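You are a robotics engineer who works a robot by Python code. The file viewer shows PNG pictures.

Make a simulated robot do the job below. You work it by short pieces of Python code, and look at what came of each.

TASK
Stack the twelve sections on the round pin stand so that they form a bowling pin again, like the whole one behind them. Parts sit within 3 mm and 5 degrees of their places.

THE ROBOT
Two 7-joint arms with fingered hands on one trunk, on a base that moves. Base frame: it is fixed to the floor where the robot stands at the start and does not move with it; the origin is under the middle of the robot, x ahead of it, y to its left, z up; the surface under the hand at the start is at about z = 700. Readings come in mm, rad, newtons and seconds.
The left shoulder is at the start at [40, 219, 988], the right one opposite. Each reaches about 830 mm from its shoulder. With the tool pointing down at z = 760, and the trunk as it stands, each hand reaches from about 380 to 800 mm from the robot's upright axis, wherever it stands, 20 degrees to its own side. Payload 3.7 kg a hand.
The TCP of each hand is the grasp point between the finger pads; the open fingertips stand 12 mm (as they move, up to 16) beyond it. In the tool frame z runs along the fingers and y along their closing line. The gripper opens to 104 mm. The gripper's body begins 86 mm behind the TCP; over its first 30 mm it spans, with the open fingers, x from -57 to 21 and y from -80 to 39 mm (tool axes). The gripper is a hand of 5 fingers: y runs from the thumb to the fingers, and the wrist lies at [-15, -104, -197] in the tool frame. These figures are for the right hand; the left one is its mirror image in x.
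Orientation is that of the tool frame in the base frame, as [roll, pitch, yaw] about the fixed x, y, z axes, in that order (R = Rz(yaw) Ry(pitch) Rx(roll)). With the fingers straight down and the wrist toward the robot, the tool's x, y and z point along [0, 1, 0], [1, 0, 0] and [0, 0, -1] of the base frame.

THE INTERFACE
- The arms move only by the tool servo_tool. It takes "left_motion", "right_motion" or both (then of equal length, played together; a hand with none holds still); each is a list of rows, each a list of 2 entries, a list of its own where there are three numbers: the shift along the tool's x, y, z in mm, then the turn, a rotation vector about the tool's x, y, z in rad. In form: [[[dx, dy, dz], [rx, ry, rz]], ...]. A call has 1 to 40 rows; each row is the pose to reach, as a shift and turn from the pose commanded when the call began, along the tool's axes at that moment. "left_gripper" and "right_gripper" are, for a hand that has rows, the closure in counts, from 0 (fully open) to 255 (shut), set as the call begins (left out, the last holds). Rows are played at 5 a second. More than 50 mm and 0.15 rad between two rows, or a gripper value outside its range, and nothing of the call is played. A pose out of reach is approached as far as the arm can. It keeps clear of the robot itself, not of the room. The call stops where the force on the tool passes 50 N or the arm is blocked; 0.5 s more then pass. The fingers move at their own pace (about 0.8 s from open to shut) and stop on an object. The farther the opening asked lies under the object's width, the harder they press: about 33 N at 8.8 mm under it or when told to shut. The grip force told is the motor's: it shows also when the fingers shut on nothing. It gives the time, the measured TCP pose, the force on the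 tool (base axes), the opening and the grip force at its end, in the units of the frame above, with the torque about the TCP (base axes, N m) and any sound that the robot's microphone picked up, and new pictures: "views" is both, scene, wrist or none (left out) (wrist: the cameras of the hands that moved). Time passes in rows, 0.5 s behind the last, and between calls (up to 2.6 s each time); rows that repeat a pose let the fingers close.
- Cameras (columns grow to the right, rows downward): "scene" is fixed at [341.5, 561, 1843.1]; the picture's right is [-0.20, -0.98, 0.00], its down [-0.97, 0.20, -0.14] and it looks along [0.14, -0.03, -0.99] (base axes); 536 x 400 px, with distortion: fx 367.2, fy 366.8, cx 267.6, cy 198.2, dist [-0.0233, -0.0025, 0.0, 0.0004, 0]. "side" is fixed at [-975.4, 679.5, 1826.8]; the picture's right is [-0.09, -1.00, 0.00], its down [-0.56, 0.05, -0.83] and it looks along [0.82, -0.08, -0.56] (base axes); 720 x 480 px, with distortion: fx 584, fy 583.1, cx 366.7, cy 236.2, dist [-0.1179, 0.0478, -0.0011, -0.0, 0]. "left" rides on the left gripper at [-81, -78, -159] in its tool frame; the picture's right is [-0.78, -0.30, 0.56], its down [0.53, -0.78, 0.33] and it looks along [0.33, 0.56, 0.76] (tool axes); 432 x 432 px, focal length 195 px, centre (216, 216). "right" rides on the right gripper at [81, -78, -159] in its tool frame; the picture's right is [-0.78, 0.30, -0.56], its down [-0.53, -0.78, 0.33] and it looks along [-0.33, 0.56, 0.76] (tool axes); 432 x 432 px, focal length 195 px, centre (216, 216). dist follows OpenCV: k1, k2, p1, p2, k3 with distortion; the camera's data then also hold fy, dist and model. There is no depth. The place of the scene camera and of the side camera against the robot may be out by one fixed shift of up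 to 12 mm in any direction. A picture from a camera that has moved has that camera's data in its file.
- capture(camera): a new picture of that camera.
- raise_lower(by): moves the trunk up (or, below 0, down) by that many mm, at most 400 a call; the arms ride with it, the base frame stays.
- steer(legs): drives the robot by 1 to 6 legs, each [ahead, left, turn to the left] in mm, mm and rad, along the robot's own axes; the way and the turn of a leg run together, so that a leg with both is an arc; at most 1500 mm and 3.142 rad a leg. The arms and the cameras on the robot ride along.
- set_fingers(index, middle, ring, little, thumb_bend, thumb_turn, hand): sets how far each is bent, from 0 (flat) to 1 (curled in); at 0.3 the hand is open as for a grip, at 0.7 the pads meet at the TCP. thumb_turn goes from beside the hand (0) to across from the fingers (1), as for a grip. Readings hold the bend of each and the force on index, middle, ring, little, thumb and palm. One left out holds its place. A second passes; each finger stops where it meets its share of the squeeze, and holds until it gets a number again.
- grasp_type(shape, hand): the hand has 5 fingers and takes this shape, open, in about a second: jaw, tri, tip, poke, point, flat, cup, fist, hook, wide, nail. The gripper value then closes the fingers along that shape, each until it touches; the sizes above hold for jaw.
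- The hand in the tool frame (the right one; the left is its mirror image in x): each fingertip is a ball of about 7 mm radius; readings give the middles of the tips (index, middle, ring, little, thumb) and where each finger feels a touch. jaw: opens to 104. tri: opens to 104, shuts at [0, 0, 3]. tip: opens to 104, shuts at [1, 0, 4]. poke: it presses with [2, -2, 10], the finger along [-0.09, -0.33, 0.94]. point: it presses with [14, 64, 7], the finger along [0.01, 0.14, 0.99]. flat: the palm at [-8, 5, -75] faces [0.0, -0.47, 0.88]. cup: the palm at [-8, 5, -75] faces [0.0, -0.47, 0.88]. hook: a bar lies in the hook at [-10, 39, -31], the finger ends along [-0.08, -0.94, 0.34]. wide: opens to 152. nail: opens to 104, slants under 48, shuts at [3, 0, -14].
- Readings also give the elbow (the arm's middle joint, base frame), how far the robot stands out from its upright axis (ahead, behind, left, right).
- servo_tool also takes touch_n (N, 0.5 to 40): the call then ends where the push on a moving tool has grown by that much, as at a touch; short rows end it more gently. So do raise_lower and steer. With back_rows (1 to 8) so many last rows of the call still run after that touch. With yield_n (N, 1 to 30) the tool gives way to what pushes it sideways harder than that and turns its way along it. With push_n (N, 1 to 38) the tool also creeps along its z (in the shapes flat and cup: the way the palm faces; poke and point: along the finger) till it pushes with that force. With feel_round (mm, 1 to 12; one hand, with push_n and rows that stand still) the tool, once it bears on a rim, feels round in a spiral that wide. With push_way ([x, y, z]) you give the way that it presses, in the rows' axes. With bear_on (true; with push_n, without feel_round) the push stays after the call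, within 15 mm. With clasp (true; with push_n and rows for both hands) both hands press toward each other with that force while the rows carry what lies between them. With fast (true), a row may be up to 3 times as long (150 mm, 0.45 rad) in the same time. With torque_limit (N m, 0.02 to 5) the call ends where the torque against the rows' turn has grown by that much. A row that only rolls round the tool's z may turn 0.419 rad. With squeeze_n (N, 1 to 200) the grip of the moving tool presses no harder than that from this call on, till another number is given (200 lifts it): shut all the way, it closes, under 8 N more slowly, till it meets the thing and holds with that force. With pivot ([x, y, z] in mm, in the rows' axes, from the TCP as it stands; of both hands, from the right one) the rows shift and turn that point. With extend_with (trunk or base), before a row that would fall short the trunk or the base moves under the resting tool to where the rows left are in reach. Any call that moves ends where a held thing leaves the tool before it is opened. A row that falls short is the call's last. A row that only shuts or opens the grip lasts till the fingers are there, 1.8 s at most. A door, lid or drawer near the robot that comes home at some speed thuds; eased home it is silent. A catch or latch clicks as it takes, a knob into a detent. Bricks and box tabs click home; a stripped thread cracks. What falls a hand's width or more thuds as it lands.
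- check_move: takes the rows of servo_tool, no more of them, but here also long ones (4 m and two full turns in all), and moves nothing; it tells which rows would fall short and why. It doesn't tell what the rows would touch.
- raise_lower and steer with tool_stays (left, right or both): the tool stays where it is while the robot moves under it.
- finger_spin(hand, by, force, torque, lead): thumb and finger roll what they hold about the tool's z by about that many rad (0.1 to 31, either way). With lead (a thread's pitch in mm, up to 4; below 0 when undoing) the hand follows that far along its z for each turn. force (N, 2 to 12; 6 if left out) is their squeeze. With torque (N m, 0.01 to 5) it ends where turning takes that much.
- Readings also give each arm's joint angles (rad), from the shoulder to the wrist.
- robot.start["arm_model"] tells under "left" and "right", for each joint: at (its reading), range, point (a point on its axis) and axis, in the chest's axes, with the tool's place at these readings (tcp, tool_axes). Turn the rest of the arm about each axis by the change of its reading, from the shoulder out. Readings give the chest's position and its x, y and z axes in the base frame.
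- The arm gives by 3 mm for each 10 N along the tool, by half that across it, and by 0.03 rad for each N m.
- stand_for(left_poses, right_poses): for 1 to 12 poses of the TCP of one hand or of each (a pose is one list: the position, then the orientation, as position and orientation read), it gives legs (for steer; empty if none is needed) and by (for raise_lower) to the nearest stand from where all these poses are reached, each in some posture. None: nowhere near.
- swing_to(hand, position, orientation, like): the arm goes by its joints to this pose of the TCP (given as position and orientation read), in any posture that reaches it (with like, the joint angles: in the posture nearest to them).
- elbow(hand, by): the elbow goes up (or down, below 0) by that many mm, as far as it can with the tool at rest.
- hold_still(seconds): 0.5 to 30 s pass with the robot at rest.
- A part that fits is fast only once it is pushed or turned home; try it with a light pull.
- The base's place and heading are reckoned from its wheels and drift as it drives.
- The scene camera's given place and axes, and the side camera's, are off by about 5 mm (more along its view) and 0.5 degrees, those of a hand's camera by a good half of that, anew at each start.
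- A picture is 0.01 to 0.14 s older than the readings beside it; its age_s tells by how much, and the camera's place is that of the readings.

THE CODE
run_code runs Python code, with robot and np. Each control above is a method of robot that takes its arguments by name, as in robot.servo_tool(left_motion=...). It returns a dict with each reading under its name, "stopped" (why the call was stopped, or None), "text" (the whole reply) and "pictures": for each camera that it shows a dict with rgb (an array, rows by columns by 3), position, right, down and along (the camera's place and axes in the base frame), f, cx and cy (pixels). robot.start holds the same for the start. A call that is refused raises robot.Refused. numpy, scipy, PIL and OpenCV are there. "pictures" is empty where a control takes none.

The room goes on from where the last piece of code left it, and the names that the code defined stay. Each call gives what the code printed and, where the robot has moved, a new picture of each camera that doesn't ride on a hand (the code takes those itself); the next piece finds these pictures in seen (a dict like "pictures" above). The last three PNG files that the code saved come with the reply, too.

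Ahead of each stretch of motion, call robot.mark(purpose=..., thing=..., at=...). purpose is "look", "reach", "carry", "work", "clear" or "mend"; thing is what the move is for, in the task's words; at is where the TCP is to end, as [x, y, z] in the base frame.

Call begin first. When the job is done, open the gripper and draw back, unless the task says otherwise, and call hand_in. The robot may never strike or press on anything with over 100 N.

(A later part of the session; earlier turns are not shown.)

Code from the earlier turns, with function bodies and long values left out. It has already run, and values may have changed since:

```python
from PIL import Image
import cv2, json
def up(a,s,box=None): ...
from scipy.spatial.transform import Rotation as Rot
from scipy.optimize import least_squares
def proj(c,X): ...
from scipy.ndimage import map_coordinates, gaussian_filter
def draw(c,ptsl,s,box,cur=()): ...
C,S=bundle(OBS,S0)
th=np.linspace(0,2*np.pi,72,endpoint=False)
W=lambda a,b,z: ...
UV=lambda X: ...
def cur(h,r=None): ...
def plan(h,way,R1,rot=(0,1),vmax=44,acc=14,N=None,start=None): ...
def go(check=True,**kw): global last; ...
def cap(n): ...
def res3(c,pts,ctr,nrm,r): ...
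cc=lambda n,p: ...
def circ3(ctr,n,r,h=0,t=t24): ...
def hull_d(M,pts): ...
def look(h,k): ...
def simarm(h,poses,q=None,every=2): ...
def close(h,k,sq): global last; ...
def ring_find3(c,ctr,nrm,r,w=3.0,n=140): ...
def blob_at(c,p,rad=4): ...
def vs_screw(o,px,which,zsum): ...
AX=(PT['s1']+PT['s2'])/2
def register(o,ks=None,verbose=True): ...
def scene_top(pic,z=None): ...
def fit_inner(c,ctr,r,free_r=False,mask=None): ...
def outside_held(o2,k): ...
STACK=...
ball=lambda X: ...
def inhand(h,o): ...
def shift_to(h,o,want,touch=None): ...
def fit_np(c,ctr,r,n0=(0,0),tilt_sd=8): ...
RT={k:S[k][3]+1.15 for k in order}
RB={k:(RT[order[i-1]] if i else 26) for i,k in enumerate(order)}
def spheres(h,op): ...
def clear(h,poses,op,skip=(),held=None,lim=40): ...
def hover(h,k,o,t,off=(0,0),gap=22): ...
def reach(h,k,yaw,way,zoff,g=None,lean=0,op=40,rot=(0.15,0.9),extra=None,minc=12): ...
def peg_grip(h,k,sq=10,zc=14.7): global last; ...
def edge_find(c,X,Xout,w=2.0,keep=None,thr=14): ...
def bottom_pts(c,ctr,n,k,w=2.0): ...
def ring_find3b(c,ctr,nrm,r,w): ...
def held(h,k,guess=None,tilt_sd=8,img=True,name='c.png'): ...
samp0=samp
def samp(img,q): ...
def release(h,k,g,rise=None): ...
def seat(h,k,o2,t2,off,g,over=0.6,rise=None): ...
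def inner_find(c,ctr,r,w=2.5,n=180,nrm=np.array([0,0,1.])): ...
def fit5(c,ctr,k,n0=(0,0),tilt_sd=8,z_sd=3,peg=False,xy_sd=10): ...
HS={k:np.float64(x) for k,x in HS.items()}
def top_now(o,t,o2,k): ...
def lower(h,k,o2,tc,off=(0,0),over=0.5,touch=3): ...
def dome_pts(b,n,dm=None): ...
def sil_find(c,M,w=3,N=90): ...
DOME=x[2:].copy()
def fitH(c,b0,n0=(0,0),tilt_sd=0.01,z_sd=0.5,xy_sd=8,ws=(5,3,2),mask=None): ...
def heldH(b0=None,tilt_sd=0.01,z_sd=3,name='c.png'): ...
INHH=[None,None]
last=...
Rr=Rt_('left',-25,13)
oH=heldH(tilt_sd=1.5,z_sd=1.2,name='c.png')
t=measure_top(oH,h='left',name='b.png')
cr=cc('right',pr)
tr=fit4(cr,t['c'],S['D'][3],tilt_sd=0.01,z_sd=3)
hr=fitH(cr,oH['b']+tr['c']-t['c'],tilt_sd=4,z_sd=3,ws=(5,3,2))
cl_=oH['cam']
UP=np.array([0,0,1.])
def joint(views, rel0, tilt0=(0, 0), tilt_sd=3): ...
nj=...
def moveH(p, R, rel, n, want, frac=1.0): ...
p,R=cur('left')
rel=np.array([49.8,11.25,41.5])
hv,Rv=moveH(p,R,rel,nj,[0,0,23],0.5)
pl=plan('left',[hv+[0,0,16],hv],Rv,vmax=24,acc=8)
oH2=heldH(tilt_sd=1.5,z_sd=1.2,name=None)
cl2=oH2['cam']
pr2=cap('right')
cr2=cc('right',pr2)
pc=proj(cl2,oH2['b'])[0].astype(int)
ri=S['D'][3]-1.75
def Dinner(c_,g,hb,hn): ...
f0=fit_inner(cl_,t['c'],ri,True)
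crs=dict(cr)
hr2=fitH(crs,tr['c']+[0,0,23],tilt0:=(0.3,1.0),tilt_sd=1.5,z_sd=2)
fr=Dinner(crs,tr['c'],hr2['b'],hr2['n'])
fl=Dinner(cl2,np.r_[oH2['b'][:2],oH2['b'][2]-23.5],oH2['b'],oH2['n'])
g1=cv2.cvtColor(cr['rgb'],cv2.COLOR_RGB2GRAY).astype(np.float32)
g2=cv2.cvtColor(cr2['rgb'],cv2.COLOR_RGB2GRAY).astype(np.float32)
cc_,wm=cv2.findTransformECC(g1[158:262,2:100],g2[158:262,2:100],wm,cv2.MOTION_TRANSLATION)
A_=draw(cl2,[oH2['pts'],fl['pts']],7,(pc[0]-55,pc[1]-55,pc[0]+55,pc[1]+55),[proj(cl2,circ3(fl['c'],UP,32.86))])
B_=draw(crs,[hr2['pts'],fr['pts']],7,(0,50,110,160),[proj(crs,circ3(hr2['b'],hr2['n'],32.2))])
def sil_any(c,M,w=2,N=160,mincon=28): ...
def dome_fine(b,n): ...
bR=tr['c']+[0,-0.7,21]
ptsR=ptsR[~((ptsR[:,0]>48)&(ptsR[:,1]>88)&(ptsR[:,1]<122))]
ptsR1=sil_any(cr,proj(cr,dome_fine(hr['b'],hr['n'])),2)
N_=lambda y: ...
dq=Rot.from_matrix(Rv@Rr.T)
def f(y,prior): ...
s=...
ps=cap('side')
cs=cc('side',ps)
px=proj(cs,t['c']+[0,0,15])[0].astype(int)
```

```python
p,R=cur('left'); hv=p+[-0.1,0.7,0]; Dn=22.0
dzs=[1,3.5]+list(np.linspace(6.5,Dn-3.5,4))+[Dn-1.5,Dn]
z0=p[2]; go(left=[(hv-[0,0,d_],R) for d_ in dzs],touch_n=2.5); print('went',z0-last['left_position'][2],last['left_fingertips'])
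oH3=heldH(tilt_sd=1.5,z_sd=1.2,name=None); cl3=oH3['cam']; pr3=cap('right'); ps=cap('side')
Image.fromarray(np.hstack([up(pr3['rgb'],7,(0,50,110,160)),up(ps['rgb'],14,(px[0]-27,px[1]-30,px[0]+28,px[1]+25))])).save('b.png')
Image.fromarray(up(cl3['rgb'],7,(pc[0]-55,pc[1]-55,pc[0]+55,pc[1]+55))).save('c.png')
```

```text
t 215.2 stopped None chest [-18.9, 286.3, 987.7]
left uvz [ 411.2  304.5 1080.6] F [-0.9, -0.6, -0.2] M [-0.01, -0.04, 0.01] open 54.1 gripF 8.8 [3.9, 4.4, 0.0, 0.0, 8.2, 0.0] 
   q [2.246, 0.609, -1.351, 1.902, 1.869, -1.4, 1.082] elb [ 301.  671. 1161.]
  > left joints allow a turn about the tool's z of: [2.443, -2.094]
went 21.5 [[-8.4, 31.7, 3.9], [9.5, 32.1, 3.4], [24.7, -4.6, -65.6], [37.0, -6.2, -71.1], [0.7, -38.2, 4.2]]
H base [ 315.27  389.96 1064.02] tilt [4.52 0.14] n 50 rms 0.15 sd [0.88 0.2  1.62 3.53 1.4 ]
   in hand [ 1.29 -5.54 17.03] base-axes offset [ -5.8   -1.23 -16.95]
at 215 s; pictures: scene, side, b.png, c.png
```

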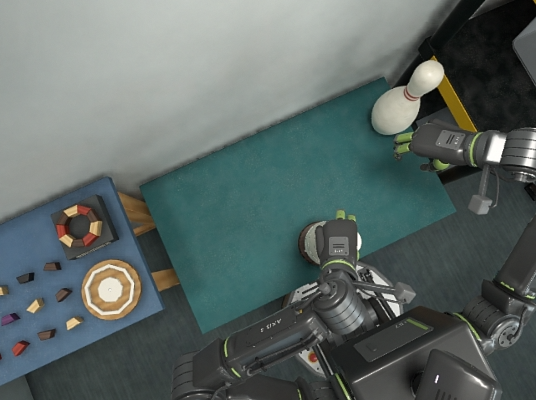

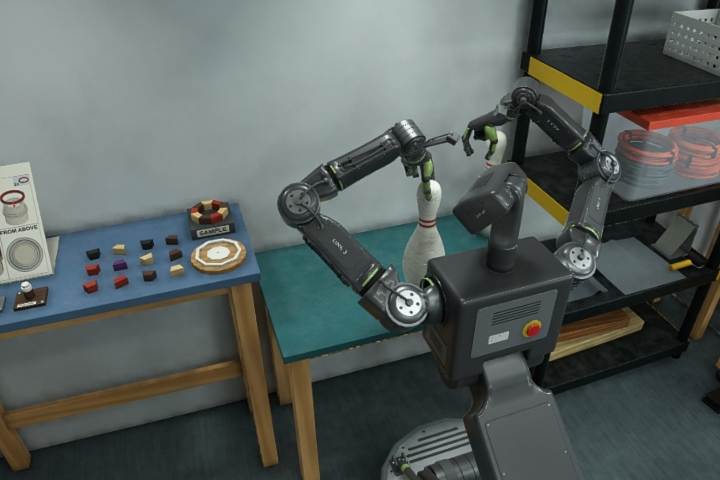

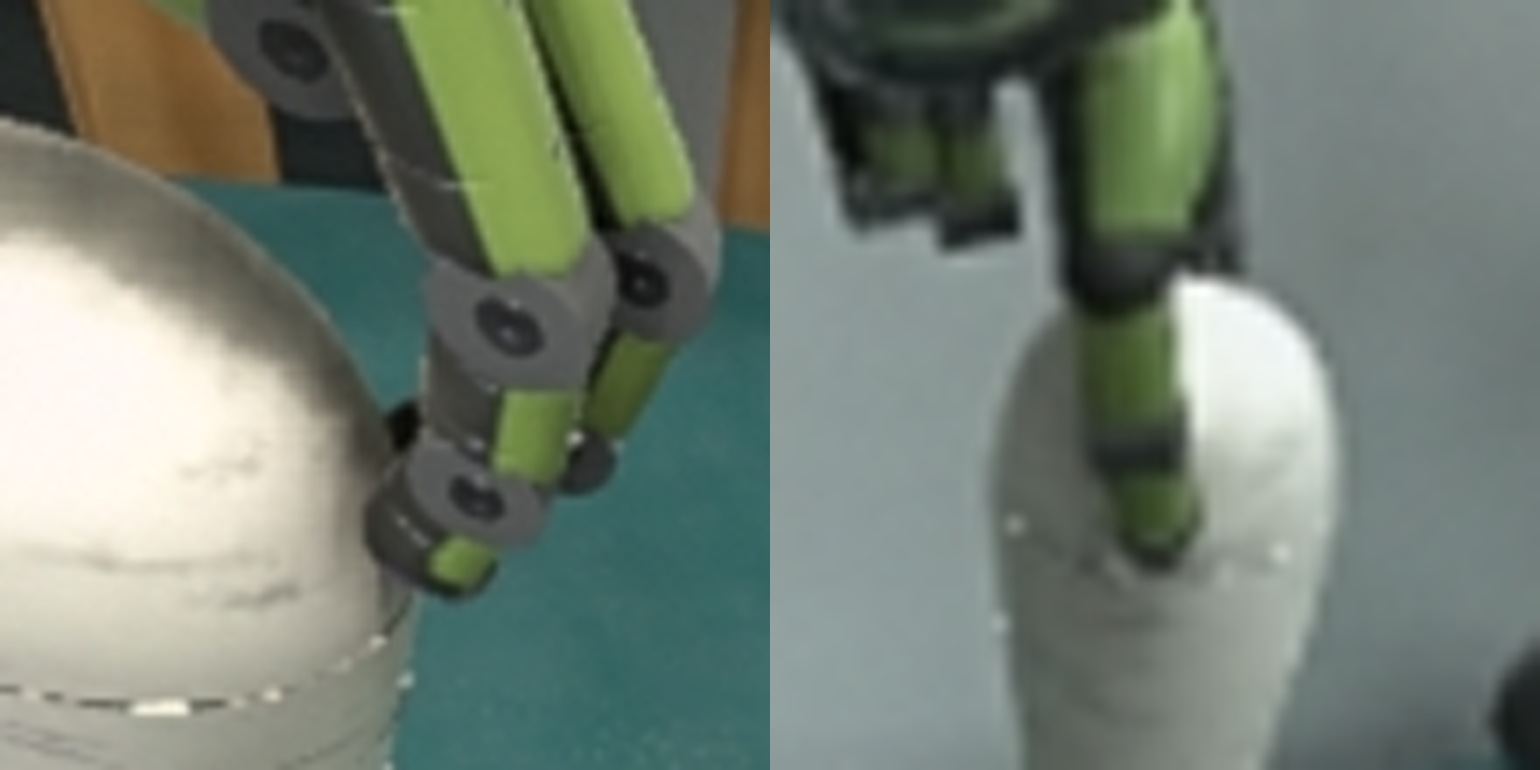

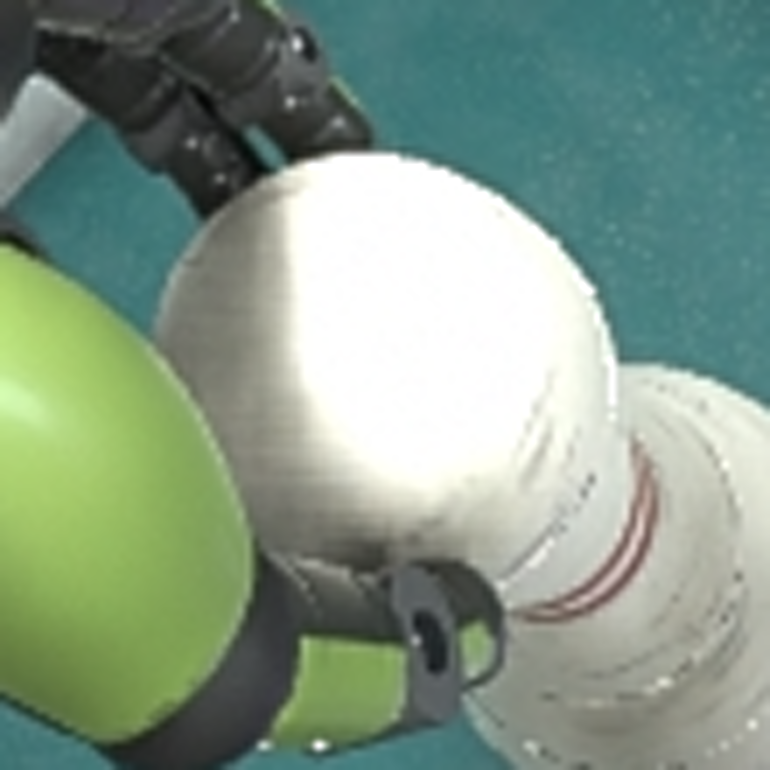

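```python
p,R=cur('left'); q_=UV(p); end=W(500,480,q_[2]+55)
pl=[(p+[0,0,d_],R) for d_ in (0,0.3,1)]+plan('left',[p+[0,0,80],end],R,vmax=36,acc=9,start=(p+[0,0,1],R))
print(np.array([UV(x[0]) for x in pl]).round().tolist())
# clearance of the open fingers to the finished head while leaving
sp=spheres('left',88); top_c=np.r_[t['c'][:2],1061.]; cl=[]
for P_,R_ in pl[3:]:
    X=P_+sp[:,:3]@R_.T; cl.append(min(np.linalg.norm(dome_pts(top_c,UP)-x,axis=1).min()-r_ for x,r_ in zip(X,sp[:,3])))
print(np.round(cl),simarm('left',pl,every=0)[1]); assert min(cl)>5 and len(pl)<25
robot.mark(purpose='clear',thing='section 12 (cap)',at=end.round().tolist())
go(left=pl,left_gripper=35)
STACK.append('H')
pr4=cap('right'); ps=cap('side'); pl4=cap('left')
Image.fromarray(up(ps['rgb'],7,(385,115,525,300))).save('b.png')
Image.fromarray(np.hstack([up(pl4['rgb'],2,(0,0,432,432)),up(pr4['rgb'],2,(0,0,432,432))])).save('c.png')
```

```text
[[411.0, 304.0, 1081.0], [411.0, 304.0, 1081.0], [411.0, 304.0, 1082.0], [411.0, 304.0, 1087.0], [411.0, 304.0, 1101.0], [412.0, 306.0, 1123.0], [420.0, 323.0, 1146.0], [436.0, 353.0, 1150.0], [452.0, 384.0, 1148.0], [467.0, 416.0, 1145.0], [481.0, 443.0, 1141.0], [491.0, 463.0, 1138.0], [498.0, 475.0, 1136.0], [500.0, 480.0, 1136.0]]
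[  9.  14.  26.  46.  63.  84. 110. 134. 153. 165. 169.] {}
t 219.7 stopped None chest [-20.0, 287.7, 987.1]
left uvz [ 498.7  480.  1133.6] F [0.1, -0.2, 0.6] M [-0.01, 0.0, -0.04] open 91.6 gripF 0.0 [0.1, 0.1, 0.0, 0.0, 0.1, 0.1] 
   q [2.192, 0.829, -1.309, 1.466, 1.923, -1.621, 0.461] elb [ 271.  724. 1126.]
  > left joints allow a turn about the tool's z of: [1.396, -1.92]
at 220 s; pictures: scene, side, b.png, c.png
```

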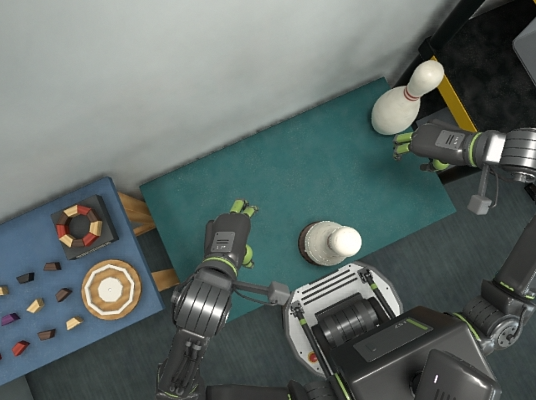

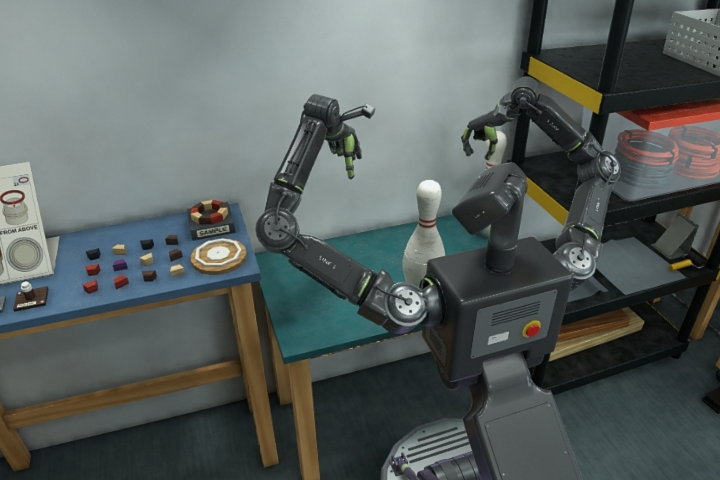

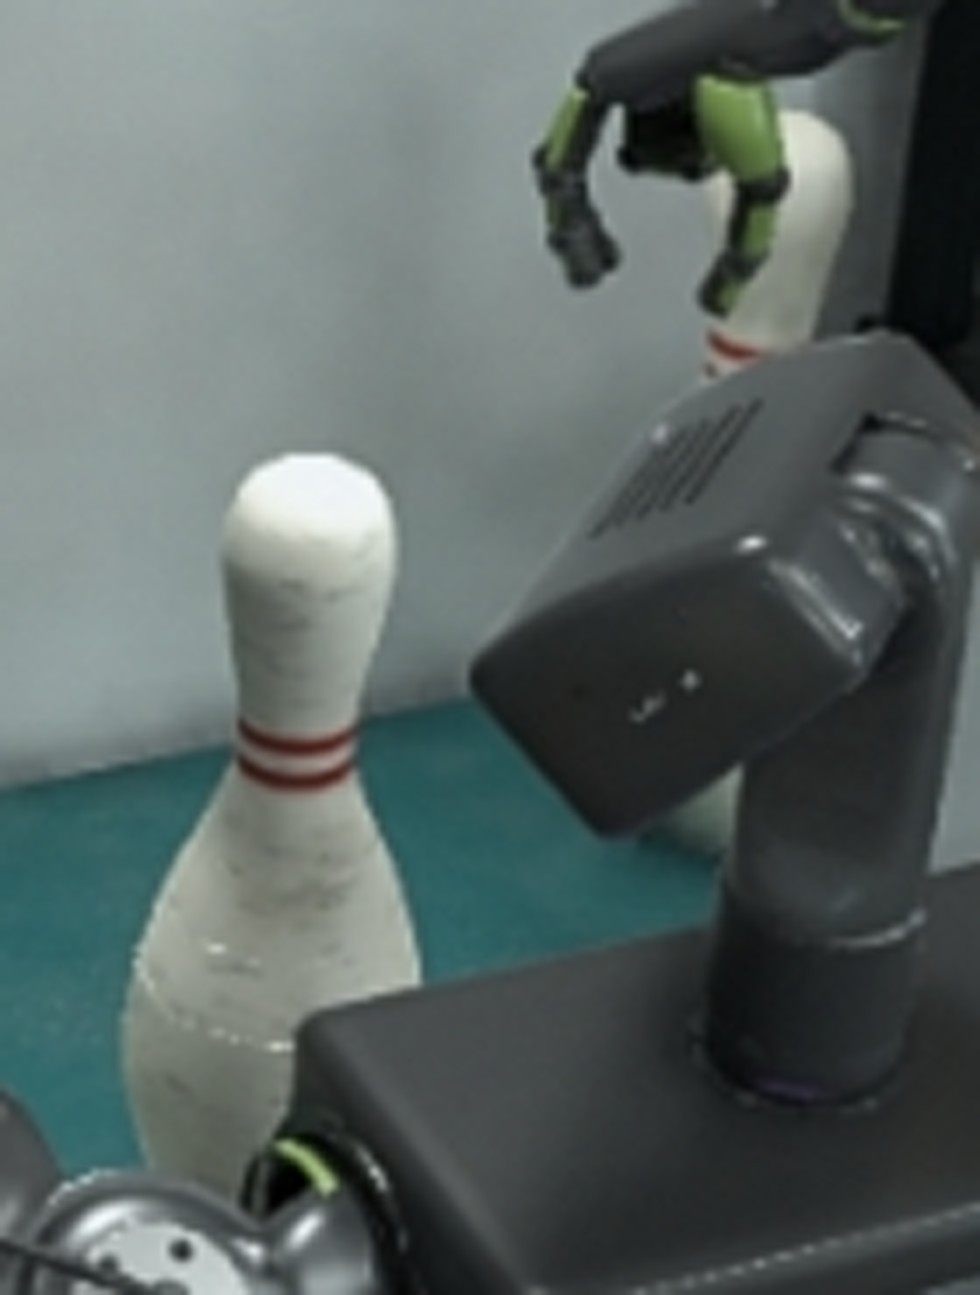

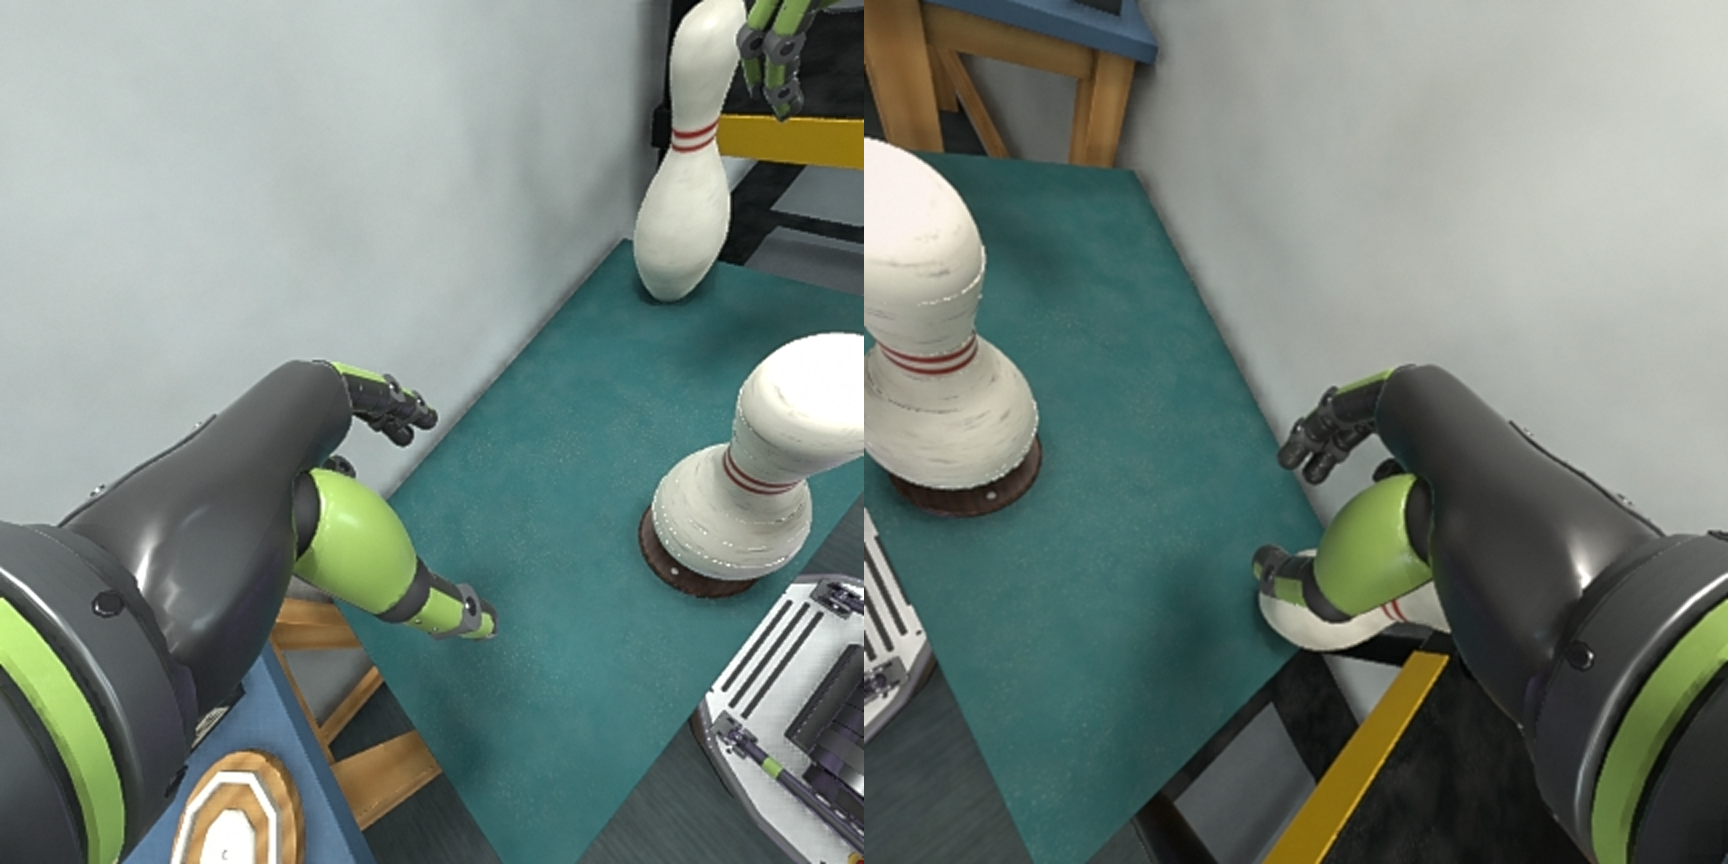

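```python
psn=cap('scene'); csn=cc('scene',psn)
bz=np.r_[AX[:2],1062.5]
P_=sil_any(csn,proj(csn,dome_fine(bz,UP)),1.5,mincon=40)
s=least_squares(lambda y:(hull_d(proj(csn,dome_pts(np.r_[y[:2],bz[2]],UP)),P_)-y[2])/0.25,np.r_[bz[:2],0.1],loss='cauchy'); print('scene: cap off axis',s.x[:2]-AX[:2],s.x[2],len(P_))
cl4=cc('left',pl4)
# whole profile drawn on the stand axis in the left hand camera and the side camera
zs=AX[2]+np.cumsum([0]+[HS[k_] for k_ in STACK[:-1]]); rs=[RB['F']]+[RT[k_] for k_ in STACK[:-1]]
print('stack height',zs[-1]-AX[2]+45.7)
prof=lambda c_:[proj(c_,circ3(np.r_[AX[:2],z_],UP,r_)) for z_,r_ in zip(zs,rs)]
Image.fromarray(np.hstack([up(pl4['rgb'],6,(302,160,432,310)),up(pr4['rgb'],6,(0,110,130,260)),up(psn['rgb'],10,(290,200,380,290))])).save('b.png')
s0=robot.start['pictures']; print(list(s0))
Image.fromarray(np.vstack([np.hstack([s0['scene']['rgb'],psn['rgb']])])).resize((1608,600)).save('c.png')
Image.fromarray(np.hstack([s0['side']['rgb'],ps['rgb']])).save('a.png')
```

```text
scene: cap off axis [-1.67  0.5 ] 0.0895019078225006 115
stack height 386.08507556696526
['scene', 'right', 'left', 'side']
at 220 s; pictures: c.png, a.png
```

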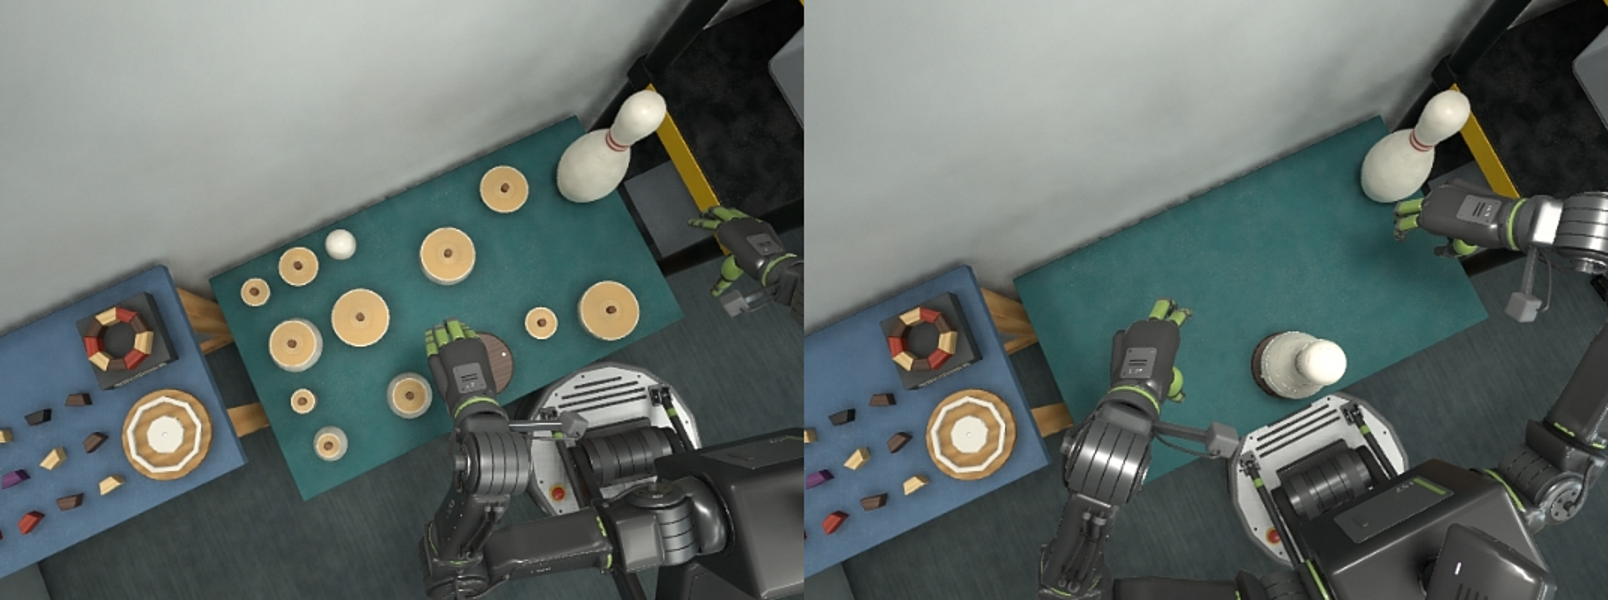

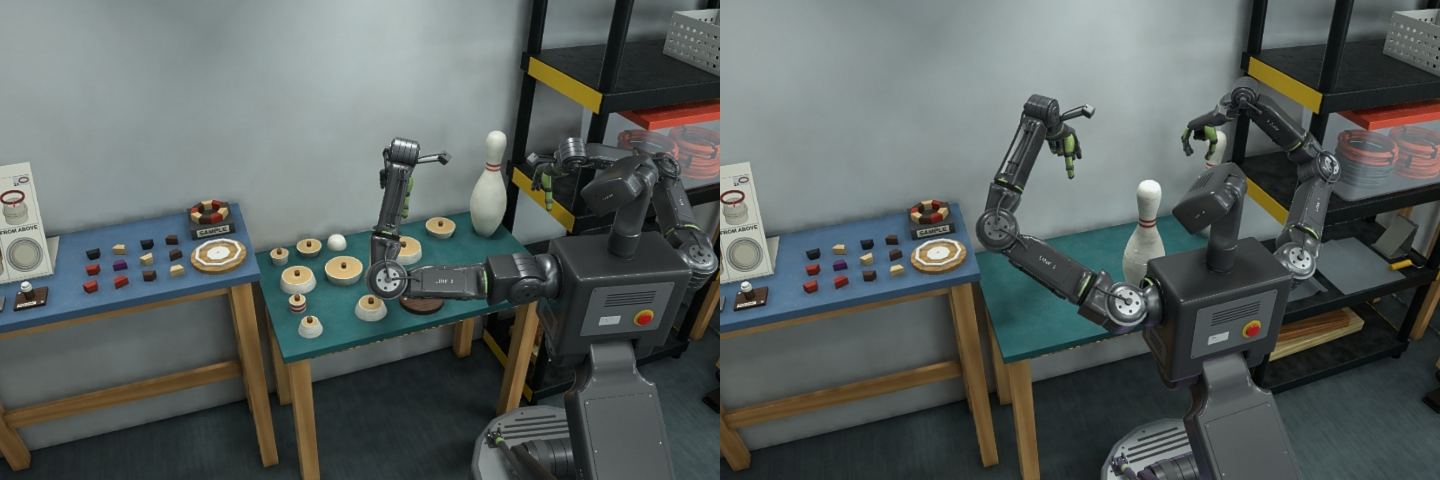

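```python
for nm,pp_ in (('left',pl4),('right',pr4)):
    c_=cc(nm,pp_); P_=sil_any(c_,proj(c_,dome_fine(np.r_[AX[:2],1060.5],UP)),3,mincon=45)
    s=least_squares(lambda y:np.r_[(hull_d(proj(c_,dome_pts(y[:3],UP)),P_)-0.3)/0.25,(y[2]-1060.5)/0.7],np.r_[AX[:2],1060.5],loss='cauchy'); print(nm,'cap off axis',s.x[:2]-AX[:2],round(s.x[2],1),len(P_))
Image.fromarray(np.hstack([up(pl4['rgb'],5,(302,160,432,310)),up(pr4['rgb'],5,(0,110,130,260))])).save('d.png')
```

```text
left cap off axis [-1.11  2.43] 1062.9 52
right cap off axis [-0.54  3.42] 1055.7 58
at 220 s; pictures: d.png
```

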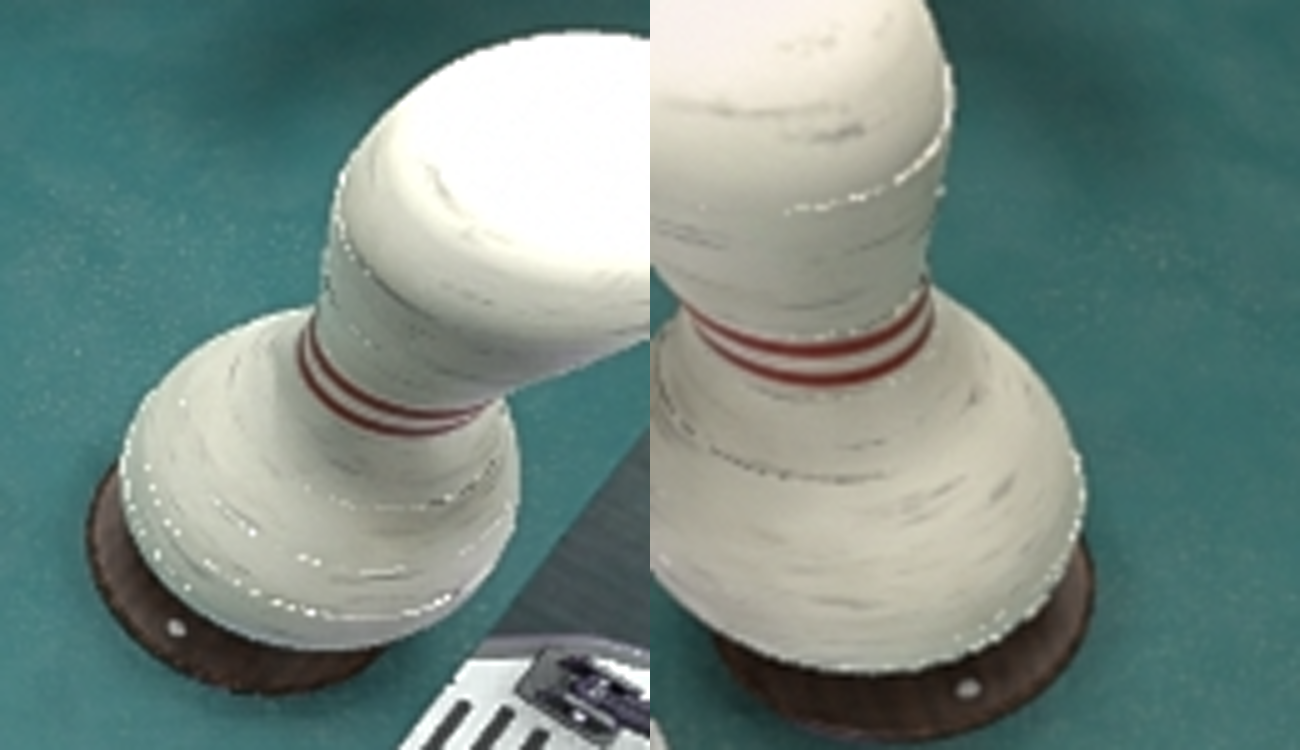

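```python
from scipy.interpolate import PchipInterpolator
pf=PchipInterpolator(zs-AX[2],rs); th2=np.linspace(0,2*np.pi,120,endpoint=False)
belly=lambda xy,z0:np.vstack([circ3(np.r_[xy,z0+z_],UP,float(pf(z_)),0,th2) for z_ in np.arange(60,175,5.)])
Hcap=zs[-1]-AX[2]
for nm,pp_ in (('left',pl4),('right',pr4),('scene',psn),('side',ps)):
    c_=cc(nm,pp_); z0=AX[2]+1; mc=45 if nm in('left','right') else 25
    Mb=proj(c_,belly(AX[:2],z0)); Mc=proj(c_,dome_fine(np.r_[AX[:2],z0+Hcap],UP))
    Pb=sil_any(c_,Mb,2,mincon=mc); Pc=sil_any(c_,Mc,2.5,mincon=mc)
    if len(Pb)<10 or len(Pc)<10: print(nm,'too few',len(Pb),len(Pc)); continue
    def f(y): return np.r_[(hull_d(proj(c_,belly(y[:2],z0+y[5])),Pb)-y[4])/0.25,(hull_d(proj(c_,dome_pts(np.r_[y[:2]+y[2:4],z0+y[5]+Hcap],UP)),Pc)-y[4])/0.25]
    g=lambda y:np.r_[np.arcsinh(f(y)),(y[4]-0.25)/0.03,y[5]/0.15,(y[:2]-AX[:2])/2]
    s=least_squares(g,np.r_[AX[:2],0,0,0.25,0]); print(nm,'belly off axis',s.x[:2]-AX[:2],'cap minus belly',s.x[2:4],s.x[4:],len(Pb),len(Pc))
```

```text
left belly off axis [-0.33  0.44] cap minus belly [0.12 0.27] [ 0.19 -0.1 ] 134 52
right belly off axis [-1.17  0.59] cap minus belly [ 0.33 -1.41] [ 0.21 -0.14] 91 60
scene belly off axis [-1.08  0.36] cap minus belly [-0.56 -0.23] [ 0.15 -0.06] 127 130
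side belly off axis [ 3.9  -1.18] cap minus belly [-9.8   2.75] [ 0.19 -0.  ] 66 113
at 220 s; pictures: none, as the robot has not moved
```

Request:
hand_in()

```text
Handed in.
```

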